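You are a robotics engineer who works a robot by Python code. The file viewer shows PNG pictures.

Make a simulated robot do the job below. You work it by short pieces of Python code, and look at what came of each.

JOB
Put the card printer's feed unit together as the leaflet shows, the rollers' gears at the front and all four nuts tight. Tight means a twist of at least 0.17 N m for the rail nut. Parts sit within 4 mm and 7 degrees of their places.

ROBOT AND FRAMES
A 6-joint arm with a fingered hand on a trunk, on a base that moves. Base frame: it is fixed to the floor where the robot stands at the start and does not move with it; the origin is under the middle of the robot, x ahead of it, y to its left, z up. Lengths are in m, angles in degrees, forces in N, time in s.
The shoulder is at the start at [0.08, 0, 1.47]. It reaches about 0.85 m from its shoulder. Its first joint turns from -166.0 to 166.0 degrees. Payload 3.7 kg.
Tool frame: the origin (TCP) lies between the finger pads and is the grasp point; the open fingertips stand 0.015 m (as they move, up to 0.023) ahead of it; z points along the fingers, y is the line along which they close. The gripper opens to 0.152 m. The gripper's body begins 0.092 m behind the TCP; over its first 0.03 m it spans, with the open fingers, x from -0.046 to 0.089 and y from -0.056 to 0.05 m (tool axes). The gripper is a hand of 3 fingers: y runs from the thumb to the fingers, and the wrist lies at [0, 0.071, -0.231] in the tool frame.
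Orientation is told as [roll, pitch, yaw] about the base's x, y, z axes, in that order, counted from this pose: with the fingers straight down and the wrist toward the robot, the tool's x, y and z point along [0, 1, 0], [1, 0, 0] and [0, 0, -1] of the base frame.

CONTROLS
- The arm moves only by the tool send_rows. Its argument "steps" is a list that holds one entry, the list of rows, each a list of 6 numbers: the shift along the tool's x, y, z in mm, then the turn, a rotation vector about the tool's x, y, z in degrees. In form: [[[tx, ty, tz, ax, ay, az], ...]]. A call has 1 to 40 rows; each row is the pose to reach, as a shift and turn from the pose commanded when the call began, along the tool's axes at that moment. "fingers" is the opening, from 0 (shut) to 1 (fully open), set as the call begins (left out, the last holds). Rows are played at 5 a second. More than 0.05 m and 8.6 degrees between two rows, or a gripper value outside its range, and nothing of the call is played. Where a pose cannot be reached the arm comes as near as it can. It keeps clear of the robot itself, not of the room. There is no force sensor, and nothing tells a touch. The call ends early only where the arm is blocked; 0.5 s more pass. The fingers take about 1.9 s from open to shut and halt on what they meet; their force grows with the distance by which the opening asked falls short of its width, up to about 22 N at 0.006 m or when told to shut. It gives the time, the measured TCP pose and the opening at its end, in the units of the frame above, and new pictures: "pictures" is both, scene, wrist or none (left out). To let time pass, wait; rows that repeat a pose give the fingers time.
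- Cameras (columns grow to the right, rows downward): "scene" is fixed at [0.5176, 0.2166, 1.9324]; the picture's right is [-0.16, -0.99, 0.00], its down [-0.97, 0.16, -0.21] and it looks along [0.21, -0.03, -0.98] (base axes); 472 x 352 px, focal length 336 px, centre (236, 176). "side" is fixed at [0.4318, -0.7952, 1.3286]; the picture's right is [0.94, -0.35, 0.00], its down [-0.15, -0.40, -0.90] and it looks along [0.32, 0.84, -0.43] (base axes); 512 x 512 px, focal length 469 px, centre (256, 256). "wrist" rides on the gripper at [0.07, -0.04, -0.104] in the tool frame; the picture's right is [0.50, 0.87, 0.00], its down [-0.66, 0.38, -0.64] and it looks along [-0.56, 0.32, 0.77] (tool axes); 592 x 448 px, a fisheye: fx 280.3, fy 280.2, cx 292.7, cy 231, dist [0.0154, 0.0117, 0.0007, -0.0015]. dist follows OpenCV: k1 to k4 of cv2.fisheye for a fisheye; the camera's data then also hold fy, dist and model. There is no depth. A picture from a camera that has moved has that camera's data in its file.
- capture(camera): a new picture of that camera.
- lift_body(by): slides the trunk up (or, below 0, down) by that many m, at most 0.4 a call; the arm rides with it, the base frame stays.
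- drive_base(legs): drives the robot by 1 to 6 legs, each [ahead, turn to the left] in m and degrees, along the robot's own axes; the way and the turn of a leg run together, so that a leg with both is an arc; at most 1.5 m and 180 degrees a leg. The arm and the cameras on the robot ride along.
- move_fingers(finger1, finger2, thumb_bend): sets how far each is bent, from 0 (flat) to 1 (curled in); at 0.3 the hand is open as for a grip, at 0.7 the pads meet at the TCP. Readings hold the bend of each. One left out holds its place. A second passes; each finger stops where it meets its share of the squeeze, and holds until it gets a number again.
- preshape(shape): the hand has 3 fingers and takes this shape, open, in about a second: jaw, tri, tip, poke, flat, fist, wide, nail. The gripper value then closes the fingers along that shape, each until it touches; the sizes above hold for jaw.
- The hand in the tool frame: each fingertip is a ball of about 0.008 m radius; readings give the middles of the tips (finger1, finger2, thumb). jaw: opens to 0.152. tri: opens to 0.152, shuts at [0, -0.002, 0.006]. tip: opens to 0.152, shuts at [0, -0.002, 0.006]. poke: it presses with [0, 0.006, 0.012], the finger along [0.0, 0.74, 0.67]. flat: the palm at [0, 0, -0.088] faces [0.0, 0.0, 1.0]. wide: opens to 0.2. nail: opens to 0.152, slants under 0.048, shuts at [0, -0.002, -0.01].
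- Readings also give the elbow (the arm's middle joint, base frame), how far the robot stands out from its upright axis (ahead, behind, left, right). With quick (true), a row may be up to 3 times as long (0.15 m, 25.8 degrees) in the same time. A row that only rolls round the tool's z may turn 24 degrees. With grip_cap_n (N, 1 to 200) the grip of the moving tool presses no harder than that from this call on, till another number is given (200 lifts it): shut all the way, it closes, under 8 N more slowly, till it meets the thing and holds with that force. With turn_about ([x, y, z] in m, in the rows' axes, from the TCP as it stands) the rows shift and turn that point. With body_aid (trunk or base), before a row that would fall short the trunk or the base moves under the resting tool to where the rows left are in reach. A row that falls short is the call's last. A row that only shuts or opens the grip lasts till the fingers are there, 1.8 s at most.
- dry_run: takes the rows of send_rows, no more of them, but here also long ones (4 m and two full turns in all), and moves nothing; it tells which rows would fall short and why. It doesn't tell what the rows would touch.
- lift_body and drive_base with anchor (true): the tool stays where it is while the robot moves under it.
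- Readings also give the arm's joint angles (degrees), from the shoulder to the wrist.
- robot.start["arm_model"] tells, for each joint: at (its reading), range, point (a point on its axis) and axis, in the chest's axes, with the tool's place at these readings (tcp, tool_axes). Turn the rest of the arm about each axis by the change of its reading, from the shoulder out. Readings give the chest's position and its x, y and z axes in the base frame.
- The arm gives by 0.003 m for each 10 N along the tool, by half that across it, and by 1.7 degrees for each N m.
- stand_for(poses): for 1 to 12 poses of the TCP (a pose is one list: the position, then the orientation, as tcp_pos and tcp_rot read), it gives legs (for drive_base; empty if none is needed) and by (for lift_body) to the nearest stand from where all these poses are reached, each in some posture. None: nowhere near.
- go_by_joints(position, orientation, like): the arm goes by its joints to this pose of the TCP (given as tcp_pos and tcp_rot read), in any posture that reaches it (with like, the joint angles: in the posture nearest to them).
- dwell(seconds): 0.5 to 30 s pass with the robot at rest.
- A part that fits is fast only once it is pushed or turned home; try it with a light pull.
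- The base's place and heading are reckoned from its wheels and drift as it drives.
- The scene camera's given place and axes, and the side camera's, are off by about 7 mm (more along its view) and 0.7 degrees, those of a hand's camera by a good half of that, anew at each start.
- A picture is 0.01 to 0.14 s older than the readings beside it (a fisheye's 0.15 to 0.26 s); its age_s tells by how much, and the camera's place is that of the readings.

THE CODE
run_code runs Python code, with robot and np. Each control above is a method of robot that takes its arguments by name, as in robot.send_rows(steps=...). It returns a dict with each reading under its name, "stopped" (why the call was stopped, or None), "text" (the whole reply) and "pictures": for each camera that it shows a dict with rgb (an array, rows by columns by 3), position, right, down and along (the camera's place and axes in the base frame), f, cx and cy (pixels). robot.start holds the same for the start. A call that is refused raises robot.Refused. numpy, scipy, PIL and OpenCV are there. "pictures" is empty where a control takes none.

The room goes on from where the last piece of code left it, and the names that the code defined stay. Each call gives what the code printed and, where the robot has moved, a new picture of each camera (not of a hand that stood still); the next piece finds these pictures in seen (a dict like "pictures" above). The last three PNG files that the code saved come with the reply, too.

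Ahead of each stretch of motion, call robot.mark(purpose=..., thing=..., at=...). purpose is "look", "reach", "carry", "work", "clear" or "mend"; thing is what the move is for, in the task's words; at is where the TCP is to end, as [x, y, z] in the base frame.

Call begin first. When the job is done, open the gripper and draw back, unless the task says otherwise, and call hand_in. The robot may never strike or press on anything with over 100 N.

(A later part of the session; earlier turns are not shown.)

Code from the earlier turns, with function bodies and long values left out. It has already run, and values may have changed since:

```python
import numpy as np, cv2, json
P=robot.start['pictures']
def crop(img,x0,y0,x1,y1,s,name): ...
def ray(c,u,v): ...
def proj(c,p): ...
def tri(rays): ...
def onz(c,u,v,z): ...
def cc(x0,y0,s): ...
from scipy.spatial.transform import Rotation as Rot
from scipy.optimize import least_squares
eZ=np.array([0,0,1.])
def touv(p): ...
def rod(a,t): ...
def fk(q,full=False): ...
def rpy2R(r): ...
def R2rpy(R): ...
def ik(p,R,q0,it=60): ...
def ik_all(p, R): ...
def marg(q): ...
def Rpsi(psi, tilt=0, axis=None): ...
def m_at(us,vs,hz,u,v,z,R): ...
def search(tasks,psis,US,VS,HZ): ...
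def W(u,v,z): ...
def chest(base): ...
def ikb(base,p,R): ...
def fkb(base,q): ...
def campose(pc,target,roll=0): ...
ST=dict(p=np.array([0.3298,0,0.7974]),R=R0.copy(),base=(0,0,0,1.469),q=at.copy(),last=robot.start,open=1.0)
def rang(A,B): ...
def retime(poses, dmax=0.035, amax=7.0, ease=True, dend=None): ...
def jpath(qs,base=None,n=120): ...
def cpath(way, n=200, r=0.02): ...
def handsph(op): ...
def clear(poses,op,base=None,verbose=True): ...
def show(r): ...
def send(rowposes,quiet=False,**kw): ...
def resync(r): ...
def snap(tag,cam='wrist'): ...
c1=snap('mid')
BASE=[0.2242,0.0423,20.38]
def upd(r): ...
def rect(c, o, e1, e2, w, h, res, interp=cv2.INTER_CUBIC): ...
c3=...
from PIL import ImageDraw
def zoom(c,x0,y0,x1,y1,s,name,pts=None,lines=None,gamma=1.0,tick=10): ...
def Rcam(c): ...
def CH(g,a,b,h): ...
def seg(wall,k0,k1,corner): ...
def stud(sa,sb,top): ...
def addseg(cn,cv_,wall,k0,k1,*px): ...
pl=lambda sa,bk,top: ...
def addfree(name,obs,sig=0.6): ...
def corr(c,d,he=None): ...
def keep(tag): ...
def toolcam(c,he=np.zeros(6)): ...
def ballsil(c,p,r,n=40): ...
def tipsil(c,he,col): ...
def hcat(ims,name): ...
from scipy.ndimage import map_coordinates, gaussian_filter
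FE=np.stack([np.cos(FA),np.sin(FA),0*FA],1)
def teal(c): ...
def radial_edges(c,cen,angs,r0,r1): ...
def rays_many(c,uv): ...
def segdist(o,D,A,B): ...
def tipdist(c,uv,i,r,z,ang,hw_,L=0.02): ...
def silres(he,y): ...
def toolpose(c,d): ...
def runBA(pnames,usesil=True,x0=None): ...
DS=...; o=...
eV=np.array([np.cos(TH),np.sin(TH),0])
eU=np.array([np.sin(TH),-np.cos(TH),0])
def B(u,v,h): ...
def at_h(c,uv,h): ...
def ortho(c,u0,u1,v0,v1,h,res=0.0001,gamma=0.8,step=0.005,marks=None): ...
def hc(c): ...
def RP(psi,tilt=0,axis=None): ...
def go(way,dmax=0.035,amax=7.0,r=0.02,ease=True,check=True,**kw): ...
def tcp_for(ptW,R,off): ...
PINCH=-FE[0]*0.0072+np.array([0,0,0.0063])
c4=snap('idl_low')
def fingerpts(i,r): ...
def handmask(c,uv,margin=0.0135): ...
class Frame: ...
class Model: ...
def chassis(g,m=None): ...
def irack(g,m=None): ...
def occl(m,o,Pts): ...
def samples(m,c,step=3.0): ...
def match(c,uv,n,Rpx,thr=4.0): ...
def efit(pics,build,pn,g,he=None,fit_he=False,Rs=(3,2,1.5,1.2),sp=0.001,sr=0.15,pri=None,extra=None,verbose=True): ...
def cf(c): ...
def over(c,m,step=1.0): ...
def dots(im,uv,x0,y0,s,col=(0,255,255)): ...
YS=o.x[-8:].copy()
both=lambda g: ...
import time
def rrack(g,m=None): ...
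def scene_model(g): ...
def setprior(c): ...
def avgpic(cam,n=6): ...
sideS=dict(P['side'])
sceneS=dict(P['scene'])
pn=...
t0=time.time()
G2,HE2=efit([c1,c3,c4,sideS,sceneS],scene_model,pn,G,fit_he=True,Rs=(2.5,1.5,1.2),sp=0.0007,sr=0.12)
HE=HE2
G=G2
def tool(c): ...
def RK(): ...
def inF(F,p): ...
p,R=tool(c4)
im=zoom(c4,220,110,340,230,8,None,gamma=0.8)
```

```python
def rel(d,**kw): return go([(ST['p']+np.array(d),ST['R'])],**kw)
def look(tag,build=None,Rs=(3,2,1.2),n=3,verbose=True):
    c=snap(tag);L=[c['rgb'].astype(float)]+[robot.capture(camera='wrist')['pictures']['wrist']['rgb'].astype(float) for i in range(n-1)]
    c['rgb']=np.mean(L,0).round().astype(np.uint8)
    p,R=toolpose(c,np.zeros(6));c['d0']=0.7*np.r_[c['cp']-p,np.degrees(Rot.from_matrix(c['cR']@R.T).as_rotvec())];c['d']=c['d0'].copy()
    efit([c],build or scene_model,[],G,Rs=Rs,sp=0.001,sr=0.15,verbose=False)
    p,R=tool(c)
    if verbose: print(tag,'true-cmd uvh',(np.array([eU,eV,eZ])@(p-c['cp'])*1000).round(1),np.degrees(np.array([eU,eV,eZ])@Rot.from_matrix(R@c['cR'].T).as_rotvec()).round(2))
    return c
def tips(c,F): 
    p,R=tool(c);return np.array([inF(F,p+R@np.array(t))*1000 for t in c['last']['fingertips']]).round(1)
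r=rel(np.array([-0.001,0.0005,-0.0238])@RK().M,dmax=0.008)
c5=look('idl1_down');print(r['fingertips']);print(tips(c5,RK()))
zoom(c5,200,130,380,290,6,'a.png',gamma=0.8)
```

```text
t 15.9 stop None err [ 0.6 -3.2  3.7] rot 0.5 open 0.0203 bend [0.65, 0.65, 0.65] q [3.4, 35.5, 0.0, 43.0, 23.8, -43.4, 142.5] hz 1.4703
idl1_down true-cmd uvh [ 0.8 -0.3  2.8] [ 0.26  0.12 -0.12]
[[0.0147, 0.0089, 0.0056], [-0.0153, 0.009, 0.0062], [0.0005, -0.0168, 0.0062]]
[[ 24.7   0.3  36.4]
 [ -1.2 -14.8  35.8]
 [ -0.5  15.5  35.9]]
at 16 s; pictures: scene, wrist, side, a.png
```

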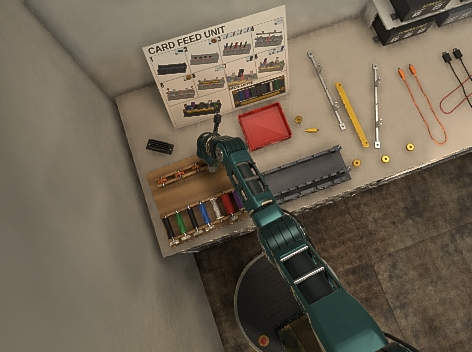

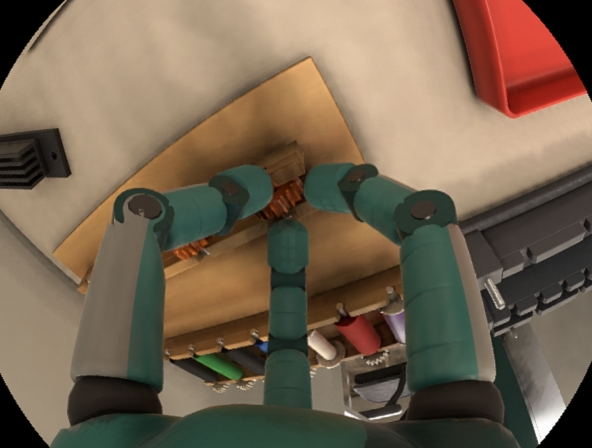

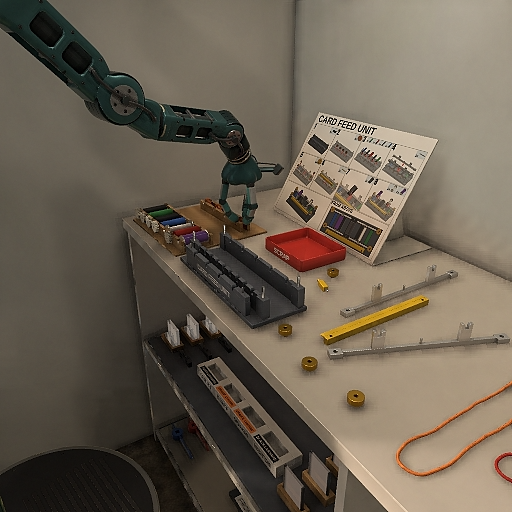

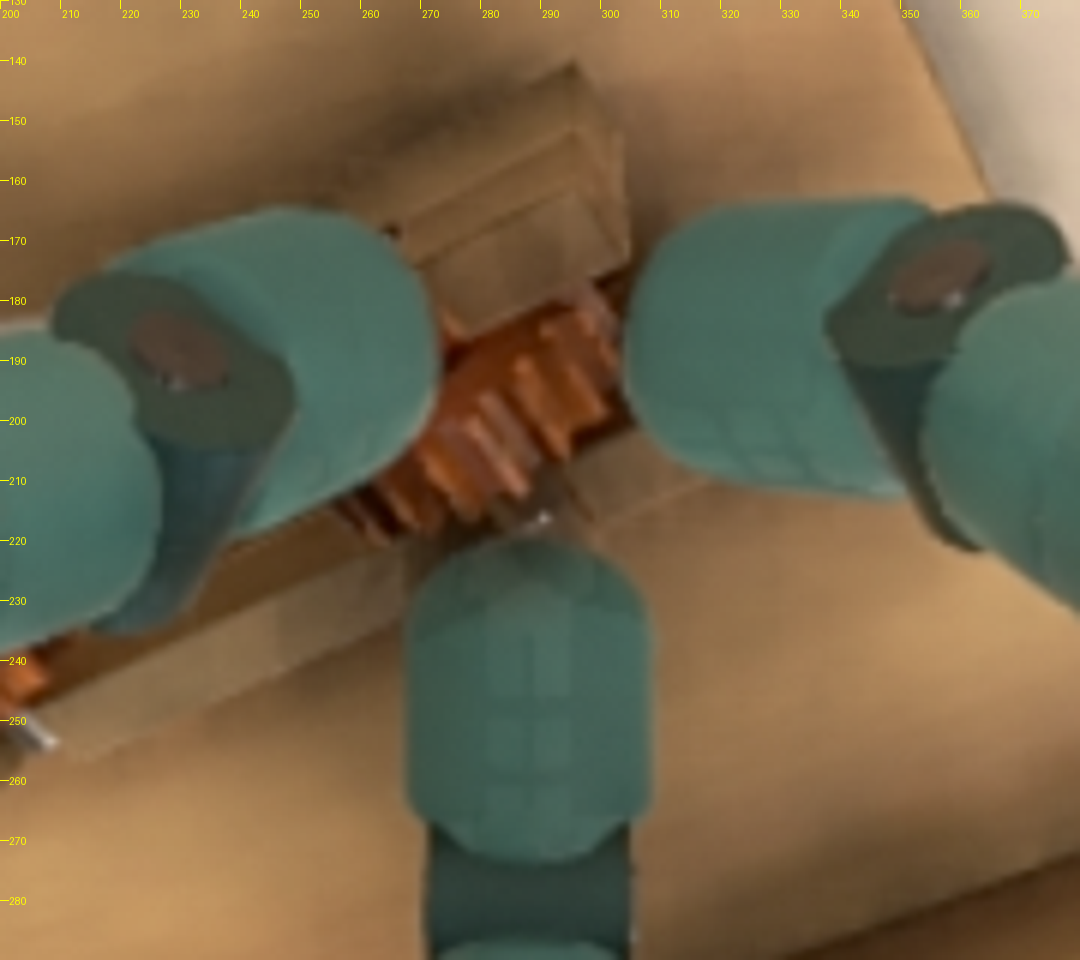

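```python
sd5=avgpic('side',8);sd5['d']=sideS['d']
p,R=tool(c5);tw=[p+R@np.array(t) for t in c5['last']['fingertips']]
im=zoom(sd5,215,195,265,240,18,None,lines=[(ballsil(cf(sd5),t,0.008),(255,255,0)) for t in tw],gamma=0.7)
dots(im,over(sd5,irack(G),0.5),215,195,18)
tt=np.linspace(0,2*np.pi,50)
def circ(F,a,b,h,r): return np.array([F(a+r*np.cos(t),b,h+r*np.sin(t)) for t in tt])
im2=zoom(c5,230,150,340,250,8,None,gamma=0.8,lines=[(ballsil(cf(c5),t,0.008),(255,255,0)) for t in tw]+[(proj(cf(c5),circ(RK(),0,b,0.0196,0.015)),(0,255,0)) for b in(-0.004,0.004)])
dots(im2,over(c5,irack(G)),230,150,8)
hcat([im,im2],'a.png')
```

```text
at 16 s; pictures: a.png
```

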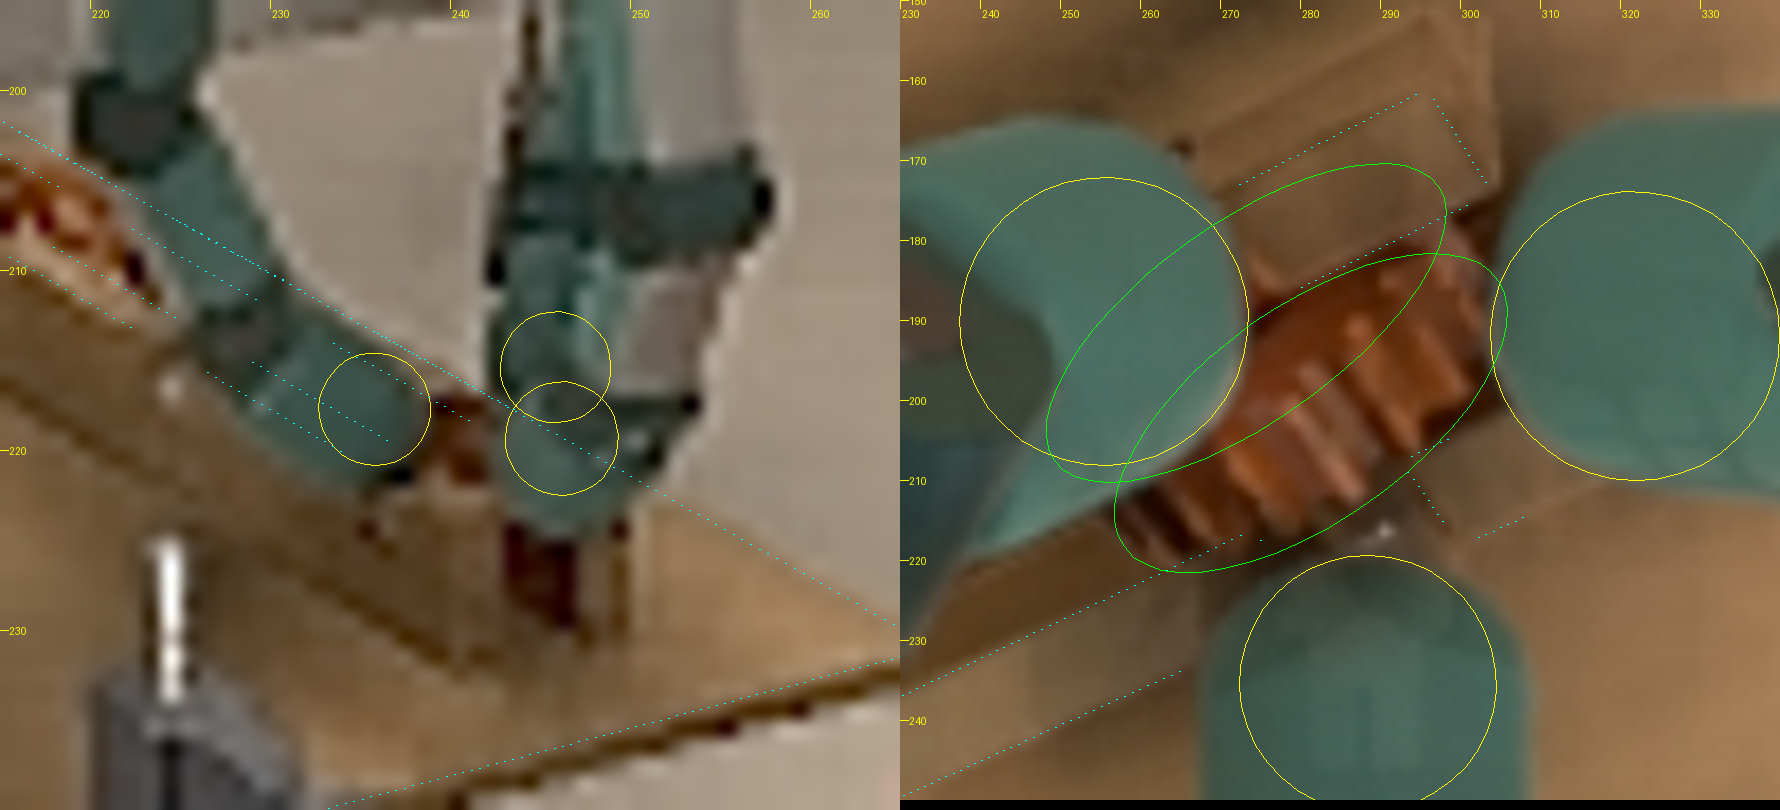

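```python
r=rel([0,0,0.0026],grip_cap_n=8)
r=robot.move_fingers(finger2=0.72,thumb_bend=0.72);upd(r);show(r);print(r['fingertips'])
c6=look('idl1_pinch');print(tips(c6,RK()))
robot.mark(purpose='carry',thing='first idler gear',at=B(0.084,-0.049,0.06).tolist())
r=rel([0,0,0.014],dmax=0.005);print(r['fingertips'])
c7=look('idl1_lift');print(tips(c7,RK()))
hcat([zoom(c,230,150,340,260,7,None,gamma=0.8) for c in (c6,c7)],'a.png')
```

```text
t 16.6 stop None err [ 0.3 -3.3  1.5] rot 0.41 open 0.0189 bend [0.65, 0.65, 0.65] q [3.4, 35.2, 0.0, 43.6, 23.5, -43.9, 142.9] hz 1.4699
t 17.9 stop None err [ 1.1 -2.4  1.8] rot 0.41 open 0.0122 bend [0.65, 0.7, 0.67] q [3.4, 35.3, 0.0, 43.6, 23.5, -43.9, 142.9] hz 1.4699
[[0.0147, 0.0089, 0.0056], [-0.0073, 0.0053, 0.0052], [-0.0002, -0.0136, 0.0063]]
idl1_pinch true-cmd uvh [ 0.  -0.3  0.8] [ 0.22  0.1  -0.13]
[[23.9  0.3 37. ]
 [ 3.  -7.6 37.4]
 [-0.3 12.3 36.4]]
t 19.1 stop None err [-0.2 -2.3  0.6] rot 0.34 open 0.0106 bend [0.65, 0.72, 0.69] q [3.4, 34.0, 0.0, 49.2, 21.8, -47.9, 145.3] hz 1.4699
[[0.0147, 0.0089, 0.0056], [-0.0039, 0.0017, 0.0039], [0.0004, -0.0117, 0.0069]]
idl1_lift true-cmd uvh [ 0.3 -0.9 -1.7] [ 0.07 -0.02 -0.1 ]
[[24.2 -0.3 48.6]
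 [ 4.5 -3.4 50.3]
 [ 1.5 10.3 47.3]]
at 19 s; pictures: scene, wrist, side, a.png
```

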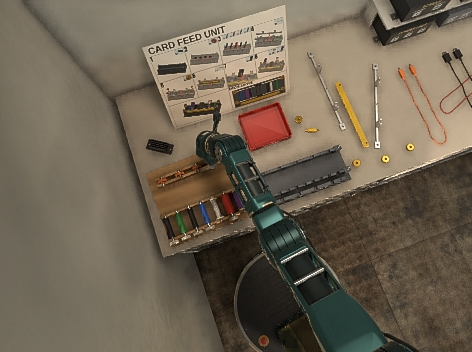

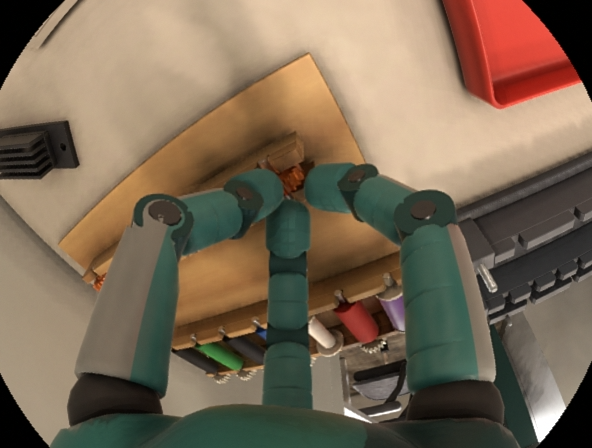

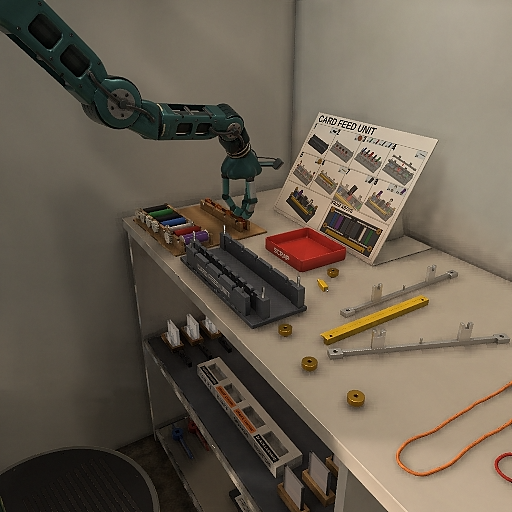

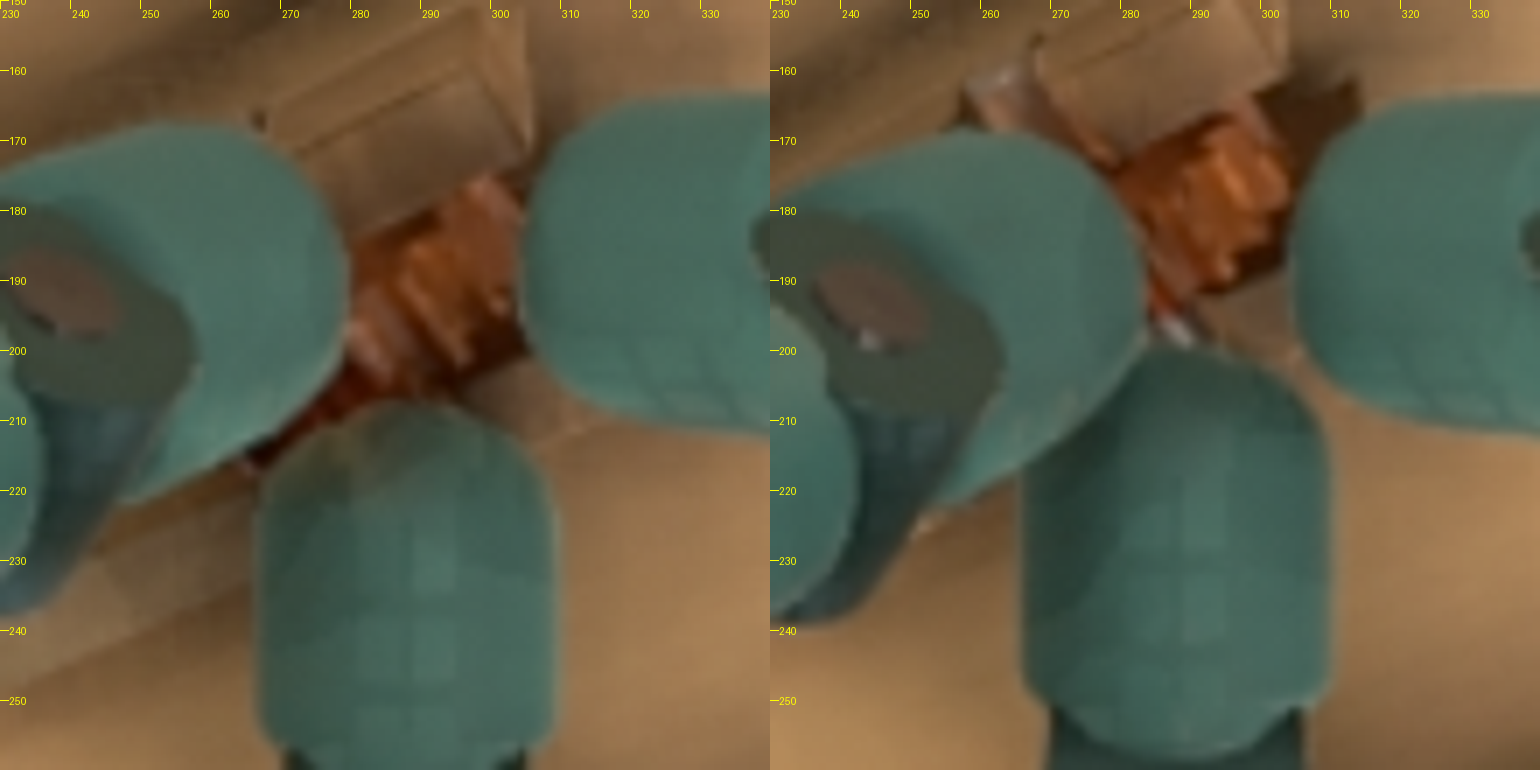

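```python
Rg=RP(-120+G['rth'])
pn_=RK()(0,0.002,0.085)
robot.mark(purpose='mend',thing='first idler gear',at=RK()(0,0.002,0.03).tolist())
r=go([(ST['p']+0.008*eZ,ST['R']),(pn_,Rg)],dmax=0.012,r=0.004)
r=robot.preshape(shape='nail');upd(r);show(r);print(r['fingertips'])
cN0=look('nail_open')
r=go([(pn_-0.015*eZ,Rg)],dmax=0.003,fingers=0.16);print(r['fingertips'],r['shape'])
c8=look('nail_016');print(tips(c8,RK()))
sd8=avgpic('side',8);sd8['d']=sideS['d']
p,R=tool(c8);tw=[p+R@np.array(t) for t in c8['last']['fingertips']]
hcat([zoom(sd8,210,165,270,235,12,None,lines=[(ballsil(cf(sd8),t,0.008),(255,255,0)) for t in tw],gamma=0.7),zoom(c8,200,130,380,300,5,None,gamma=0.8,lines=[(ballsil(cf(c8),t,0.008),(255,255,0)) for t in tw])],'a.png')
```

```text
t 20.8 stop None err [ 1.9 -1.   1.7] rot 0.08 open 0.0106 bend [0.65, 0.72, 0.69] q [5.8, 39.8, 0.0, 44.7, 36.7, -65.4, 112.3] hz 1.4699
t 21.7 stop None err [ 1.5 -1.3  1.2] rot 0.13 open 0.1421 bend [0.33, 0.32, 0.33] q [5.8, 39.7, 0.0, 44.7, 36.7, -65.4, 112.4] hz 1.4699
[[0.0685, 0.04, 0.0076], [-0.0704, 0.0402, 0.0085], [0.0, -0.0818, 0.0085]]
nail_open true-cmd uvh [ 0.6 -0.5  0. ] [ 0.04 -0.08 -0.01]
t 23.8 stop None err [ 0.1 -2.4  1. ] rot 0.13 open 0.0458 bend [0.67, 0.67, 0.44] q [5.8, 40.8, 0.0, 39.1, 38.0, -61.9, 109.4] hz 1.4699
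[[0.0205, 0.0123, -0.0101], [-0.0205, 0.0121, -0.0094], [0.0001, -0.0351, -0.0044]] nail
nail_016 true-cmd uvh [ 0.8 -1.2  0.1] [-0.04 -0.04 -0.04]
[[ 21.7  12.3  80.2]
 [  1.  -23.   79.5]
 [-29.6  18.4  74.5]]
at 24 s; pictures: scene, wrist, side, a.png
```

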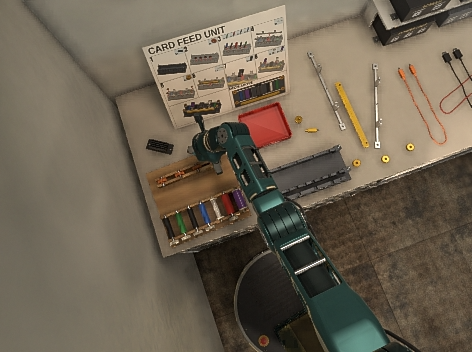

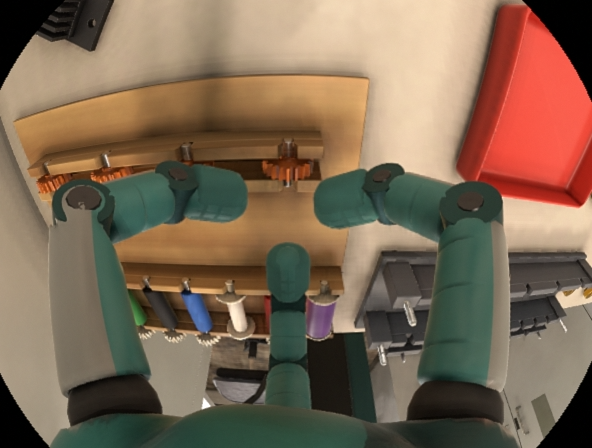

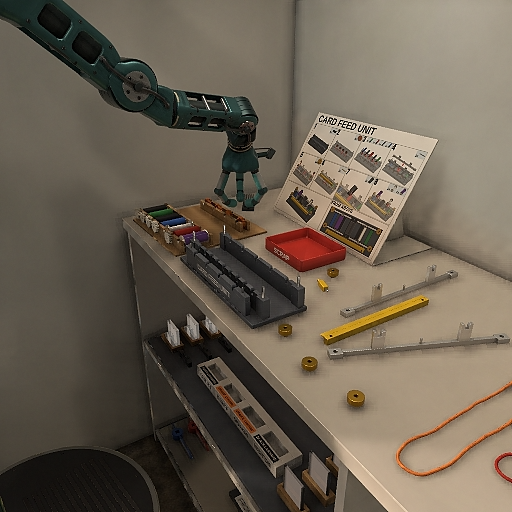

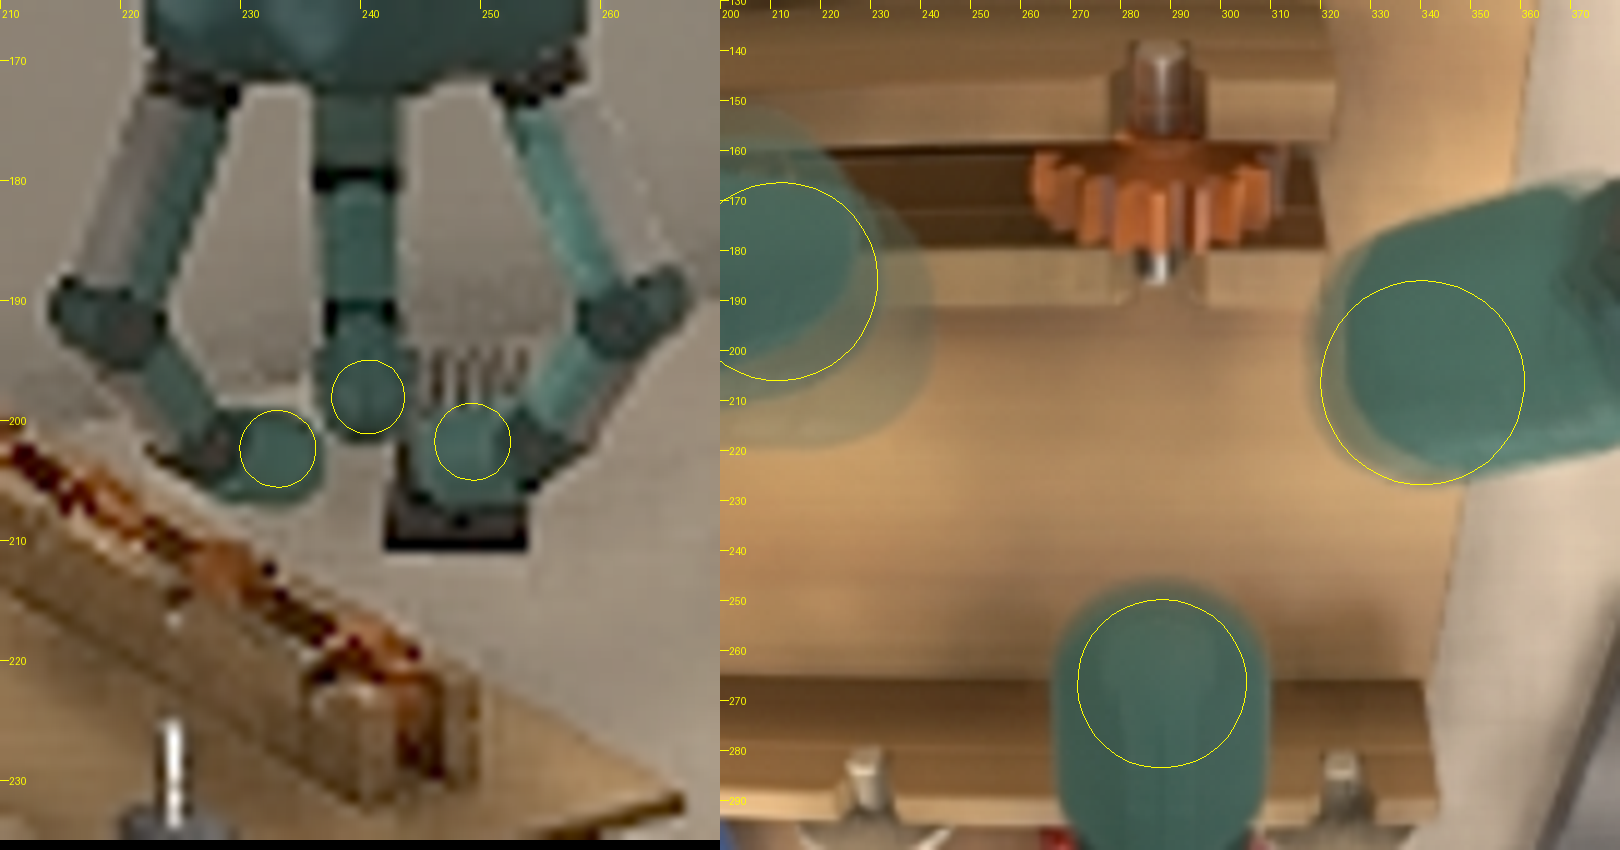

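```python
robot.mark(purpose='reach',thing='first idler gear',at=RK()(0,0.0045,0.026).tolist())
r=go([(RK()(-0.0005,0.0052,0.050),Rg),(RK()(-0.0005,0.0052,0.031),Rg)],dmax=0.01,r=0.005);print(r['fingertips'])
c9=look('nail_low');print(tips(c9,RK()))
sd9=avgpic('side',8);sd9['d']=sideS['d']
def balls(c,cw): 
    p,R=tool(cw);return [(ballsil(cf(c),p+R@np.array(t),0.008),(255,255,0)) for t in cw['last']['fingertips']]
hcat([zoom(sd9,215,190,265,240,16,None,lines=balls(sd9,c9),gamma=0.7),zoom(c9,220,150,360,290,6,None,gamma=0.8,lines=balls(c9,c9))],'a.png')
```

```text
Traceback (most recent call last):
  File "code31", line 3, in <module>
    r=go([(RK()(-0.0005,0.0052,0.050),Rg),(RK()(-0.0005,0.0052,0.031),Rg)],dmax=0.01,r=0.005);print(r['fingertips'])
  File "code23", line 15, in go
    assert np.isfinite(qs).all() and min(marg(q) for q in qs)>1.0,(qs[np.argmin([marg(q) if np.isfinite(q).all() else -99 for q in qs])])
           ^^^^^^^^^^^^^^^^^^^^^^^^^^^^^^^^^^^^^^^^^^^^^^^^^^^^^^
AssertionError: [nan nan nan nan nan nan nan]
at 24 s; pictures: none, as the robot has not moved
```

```python
def CF(): return Frame(G['cu'],G['cv'],G['cth'],G['dz'])
for hz in (1.47,1.44,1.42,1.40,1.37):
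    b=(*BASE,hz);print(hz)
    for k in range(4):
        q=ikb(b,RK()(-0.06*k,0.005,0.024),Rg);q2=ikb(b,CF()(0.084-0.056*k,-0.045,0.046),RP(-120));q3=ikb(b,CF()(0.084-0.056*k,-0.045,0.085),RP(-120))
        print('  ',k,None if q is None else q.round(0),'|',q2.round(0),q3[5].round(0))
```

```text
1.47
   0 None | [ 53.  22.   0.  67.  39. -97.  80.] -104.0
   1 None | [ 47.  15.   0.  78.  40. -96.  87.] -103.0
   2 None | [ 39.  10.   0.  86.  40. -93.  94.] -100.0
   3 None | [ 31.   6.   0.  91.  39. -89. 102.] -95.0
1.44
   0 [  6.  46.   0.  25.  42. -55. 102.] | [  53.   22.    0.   75.   40. -103.   85.] -109.0
   1 None | [  47.   15.    0.   85.   41. -101.   92.] -108.0
   2 None | [ 39.  10.   0.  92.  41. -98.  98.] -105.0
   3 None | [ 31.   6.   0.  97.  39. -94. 106.] -100.0
1.42
   0 [  6.  42.   0.  38.  38. -62. 109.] | [  53.   22.    0.   79.   41. -106.   87.] -112.0
   1 [ -1.  44.   0.  33.  37. -55. 113.] | [  47.   15.    0.   89.   41. -105.   94.] -111.0
   2 None | [  39.   10.    0.   96.   41. -102.  101.] -108.0
   3 None | [ 31.   6.   0. 101.  40. -97. 108.] -104.0
1.4
   0 [  6.  40.   0.  46.  36. -67. 113.] | [  53.   22.    0.   83.   42. -109.   90.] -115.0
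   1 [ -1.  42.   0.  42.  35. -61. 118.] | [  47.   16.    0.   92.   42. -108.   97.] -113.0
   2 [ -8.  47.   0.  32.  34. -53. 121.] | [  39.   11.    0.   99.   42. -105.  104.] -111.0
   3 None | [  31.    7.    0.  104.   40. -101.  111.] -107.0
1.37
   0 [  6.  39.   0.  55.  35. -73. 118.] | [  53.   23.    0.   88.   43. -114.   95.] -119.0
   1 [ -1.  40.   0.  52.  33. -68. 123.] | [  47.   17.    0.   97.   44. -112.  102.] -118.0
   2 [ -8.  44.   0.  44.  31. -61. 127.] | [  39.   12.    0.  104.   43. -109.  109.] -115.0
   3 [-14.  52.   0.  27.  31. -51. 128.] | [  31.    9.    0.  109.   41. -105.  115.] -111.0
at 24 s; pictures: none, as the robot has not moved
```

```python
HZ=[1.4699]
def lift(by,anchor=False):
    r=robot.lift_body(by=by,anchor=anchor) if anchor else robot.lift_body(by=by)
    if not anchor: ST['p']=ST['p']+by*eZ
    HZ[0]+=by;upd(r);show(r);return r
def balls(c,cw): 
    p,R=tool(cw);return [(ballsil(cf(c),p+R@np.array(t),0.008),(255,255,0)) for t in cw['last']['fingertips']]
robot.mark(purpose='reach',thing='first idler gear',at=RK()(0,0.0045,0.026).tolist())
r=lift(-0.034)
r=go([(RK()(-0.0007,0.0055,0.031),Rg)],dmax=0.01,r=0.005);print(r['fingertips'])
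c9=look('nail_low');print(tips(c9,RK()))
sd9=avgpic('side',8);sd9['d']=sideS['d']
hcat([zoom(sd9,215,190,265,240,16,None,lines=balls(sd9,c9),gamma=0.7),zoom(c9,220,150,360,290,6,None,gamma=0.8,lines=balls(c9,c9))],'a.png')
```

```text
t 25.3 stop None err [ 1.3 -2.8  1.4] rot 0.13 open 0.0251 bend [0.7, 0.7, 0.56] q [5.9, 41.3, 0.0, 38.0, 38.3, -61.4, 109.0] hz 1.4381
t 26.0 stop None err [ 0.3 -1.9  2. ] rot 0.13 open 0.0251 bend [0.7, 0.7, 0.56] q [5.7, 43.0, 0.0, 33.5, 39.2, -59.0, 107.0] hz 1.4381
[[0.018, 0.0101, -0.0099], [-0.0177, 0.0097, -0.0096], [0.0004, -0.0195, -0.01]]
nail_low true-cmd uvh [ 0.6 -2.8  0.5] [-0.13 -0.09  0.03]
[[ 17.5  13.2  41.4]
 [ -0.7 -17.5  41.1]
 [-17.   12.8  41.4]]
at 26 s; pictures: scene, wrist, side, a.png
```

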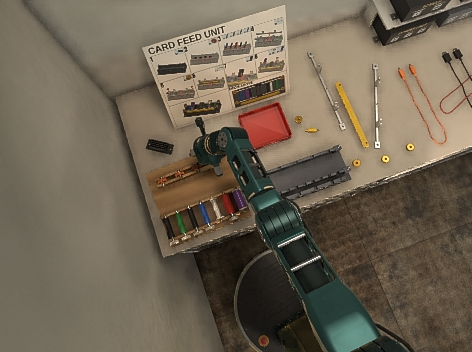

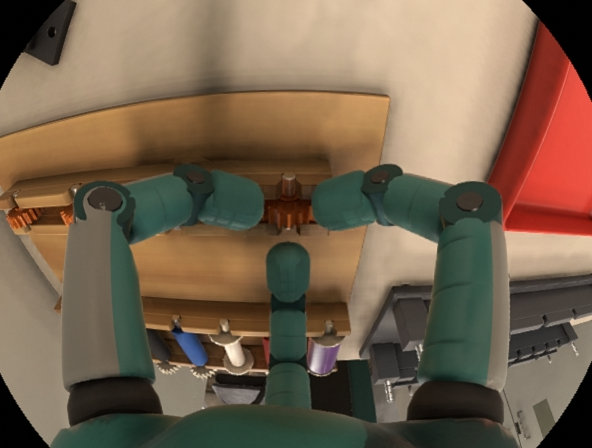

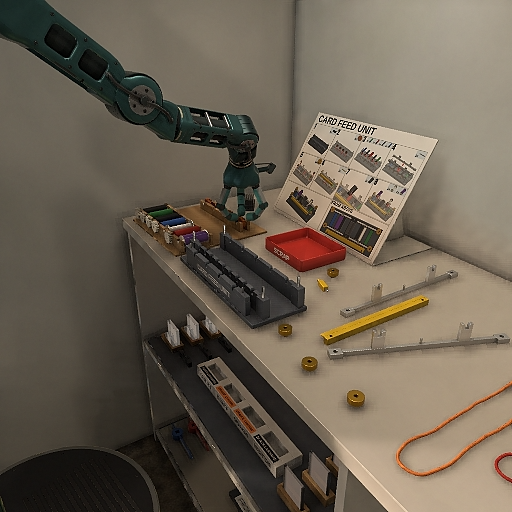

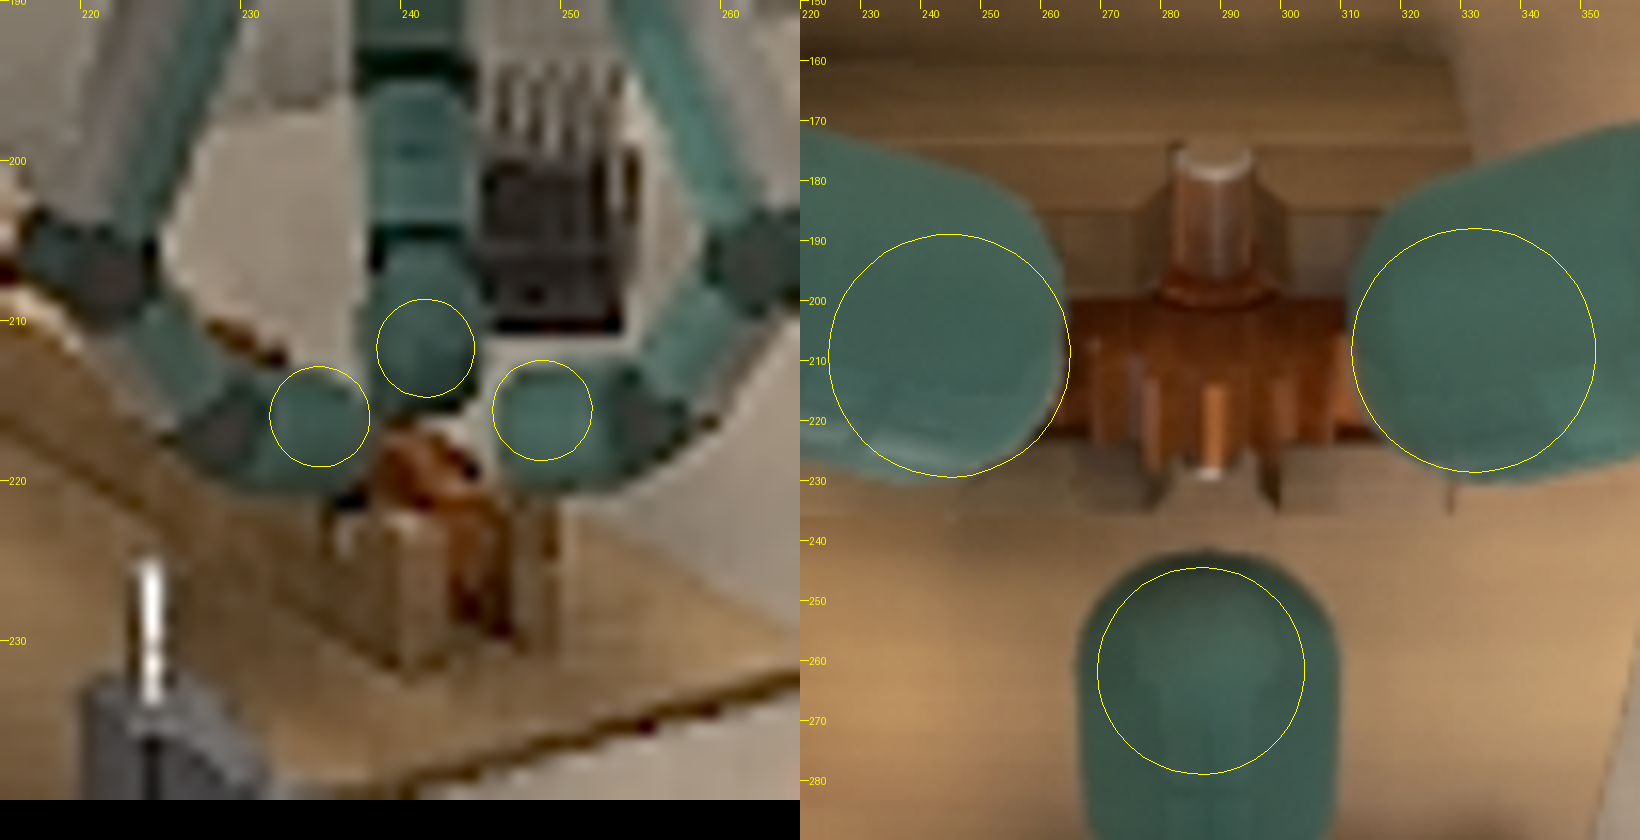

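```python
r=rel(np.array([0.0003,0.002,-0.0075])@RK().M,dmax=0.004);print(r['fingertips'])
c10=look('nail_touch');print(tips(c10,RK()))
zoom(c10,220,150,360,290,6,'a.png',gamma=0.8,lines=balls(c10,c10))
```

```text
t 27.0 stop None err [-0.7 -1.7  3.7] rot 0.13 open 0.025 bend [0.7, 0.7, 0.56] q [5.8, 45.8, 0.0, 26.0, 41.2, -55.5, 103.3] hz 1.4382
[[0.018, 0.0101, -0.0099], [-0.0177, 0.0097, -0.0096], [0.0004, -0.0195, -0.01]]
nail_touch true-cmd uvh [ 0.4 -2.7  1.5] [-0.12 -0.04  0.  ]
[[ 17.6  15.4  34.9]
 [ -0.6 -15.4  34.6]
 [-16.8  14.9  35. ]]
at 27 s; pictures: scene, wrist, side, a.png
```

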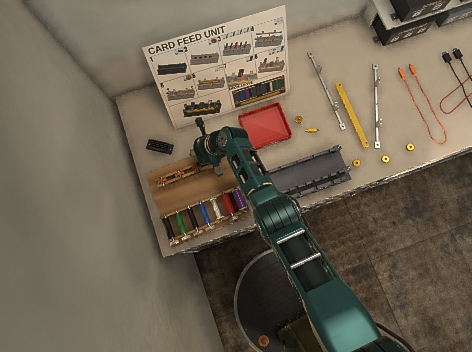

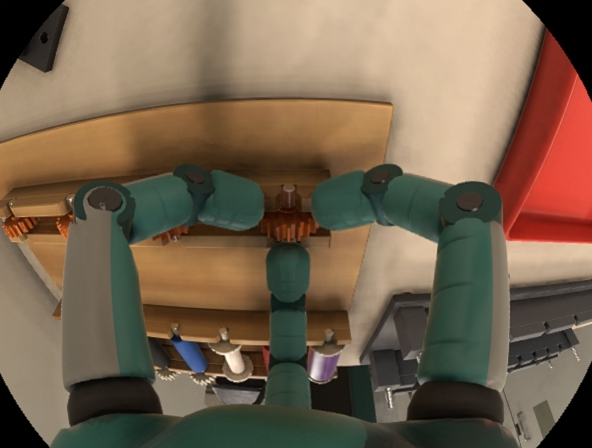

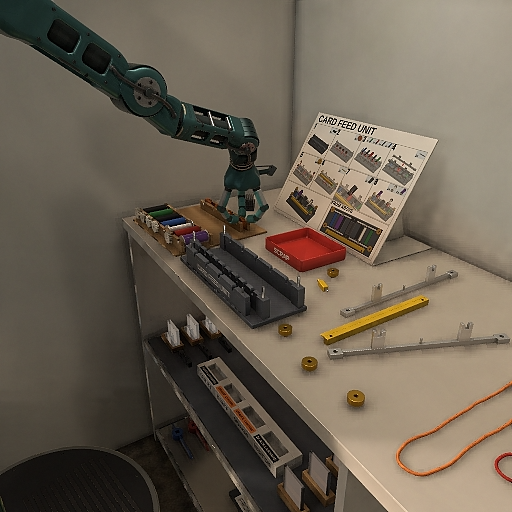

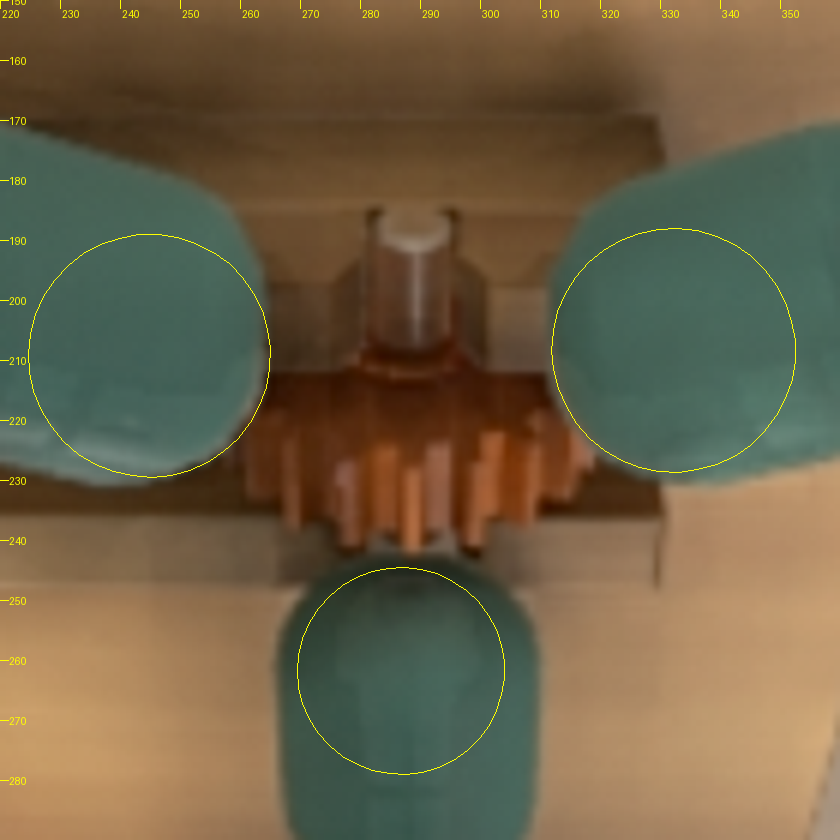

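```python
def grip(f,cap=None,**kw):
    if cap: kw['grip_cap_n']=cap
    r=send([(ST['p'],ST['R'])],fingers=f,**kw);print(r['fingertips']);return r
r=grip(0,5)
c11=look('nail_shut');print(tips(c11,RK()))
robot.mark(purpose='carry',thing='first idler gear',at=B(0.084,-0.046,0.046).tolist())
r=rel([0,0,0.016],dmax=0.006);print(r['fingertips'])
c12=look('nail_lift');print(tips(c12,RK()))
hcat([zoom(c,230,160,350,280,6,None,gamma=0.8) for c in (c11,c12)],'a.png')
```

```text
t 27.7 stop None err [ 0.5 -2.4  3.3] rot 0.13 open 0.0129 bend [0.73, 0.72, 0.6] q [5.8, 46.0, 0.0, 25.5, 41.4, -55.2, 103.1] hz 1.4381
[[0.0124, 0.0076, -0.0101], [-0.0131, 0.0066, -0.0088], [0.0006, -0.0142, -0.0097]]
nail_shut true-cmd uvh [ 0.7 -1.   1.7] [ 0.2  -0.05 -0.02]
[[ 13.   13.4  35.3]
 [ -0.6  -8.2  33.9]
 [-11.8  14.1  34.9]]
t 29.0 stop None err [ 0.6 -2.3  1.1] rot 0.13 open 0.0085 bend [0.74, 0.72, 0.92] q [5.8, 43.0, 0.0, 35.3, 38.6, -60.4, 108.3] hz 1.4381
[[0.009, 0.0049, -0.0106], [-0.0126, 0.0085, -0.0093], [0.0001, -0.0101, -0.0116]]
nail_lift true-cmd uvh [ 0.5 -1.2 -1.8] [-0.01 -0.03 -0.  ]
[[ 8.8 11.6 48.3]
 [ 1.1 -8.9 47. ]
 [-8.7 11.4 49.3]]
at 29 s; pictures: scene, wrist, side, a.png
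```

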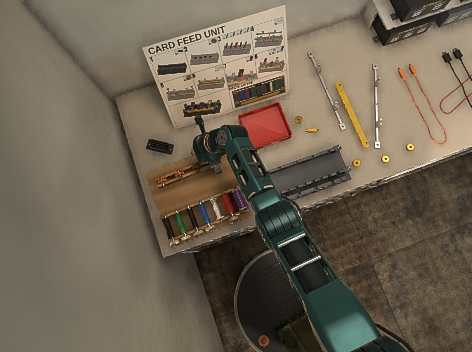

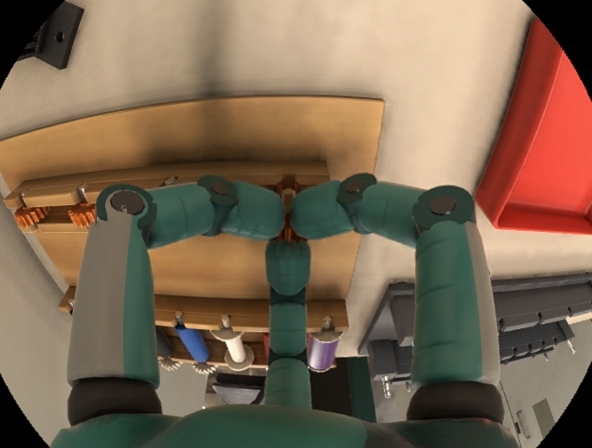

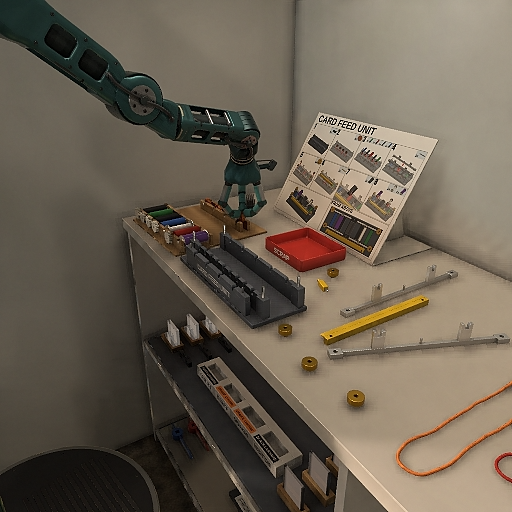

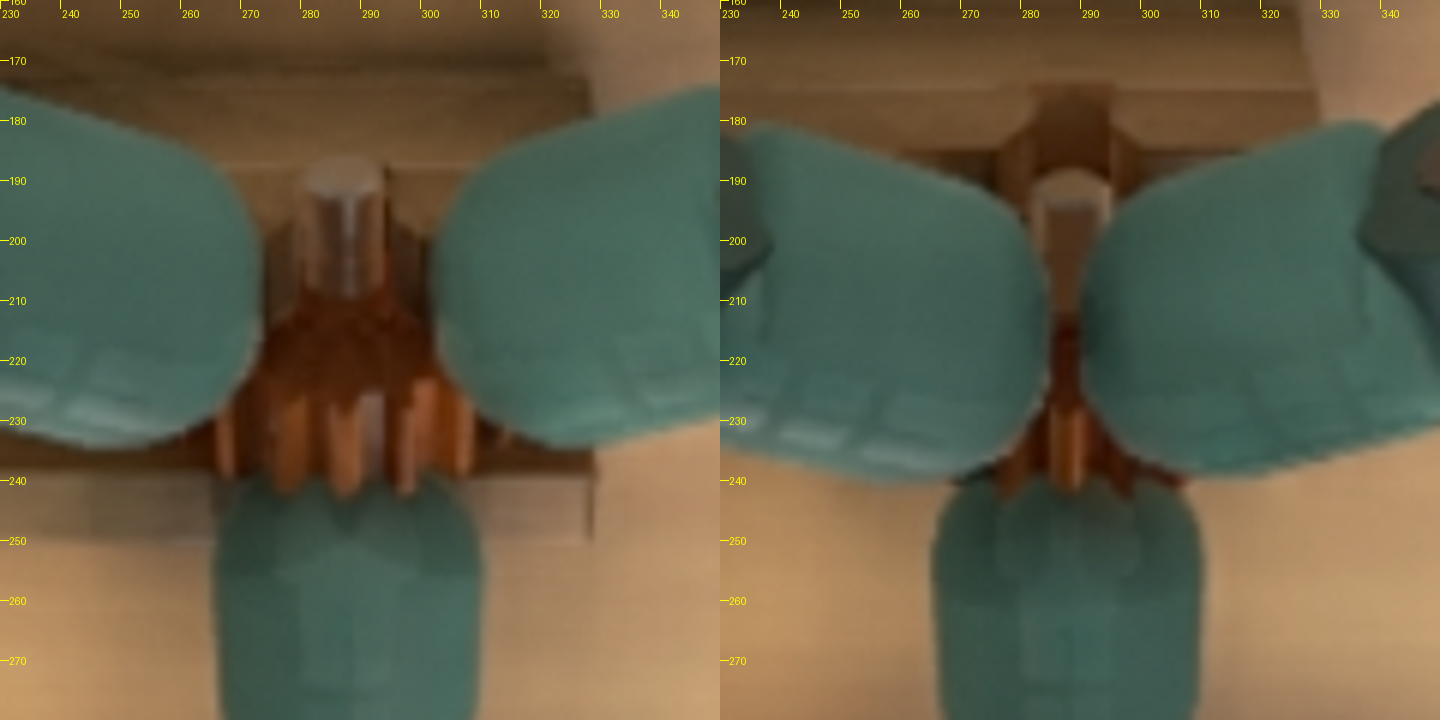

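```python
r=go([(RK()(0.0,0.004,0.080),RP(-120+1.5))],dmax=0.008);print(r['fingertips'])
c13=look('nail_lift2');print(tips(c13,RK()))
sd13=avgpic('side',8)
hcat([zoom(c,250,170,330,260,7,None,gamma=0.7) for c in (c12,c13)]+[zoom(sd13,220,180,262,222,15,None,gamma=0.7)],'a.png')
```

```text
t 30.6 stop None err [-0.7 -1.2  0.5] rot 0.23 open 0.0084 bend [0.74, 0.72, 0.92] q [5.7, 38.3, 0.0, 53.3, 34.7, -70.6, 117.9] hz 1.4381
[[0.009, 0.0049, -0.0106], [-0.0126, 0.0085, -0.0093], [0.0001, -0.0101, -0.0116]]
nail_lift2 true-cmd uvh [ 0.  -1.5 -1.7] [ 0.09  0.   -0.06]
[[  8.8   7.7  88.9]
 [  0.7 -12.7  87.5]
 [ -8.7   7.8  89.9]]
at 31 s; pictures: scene, wrist, side, a.png
```

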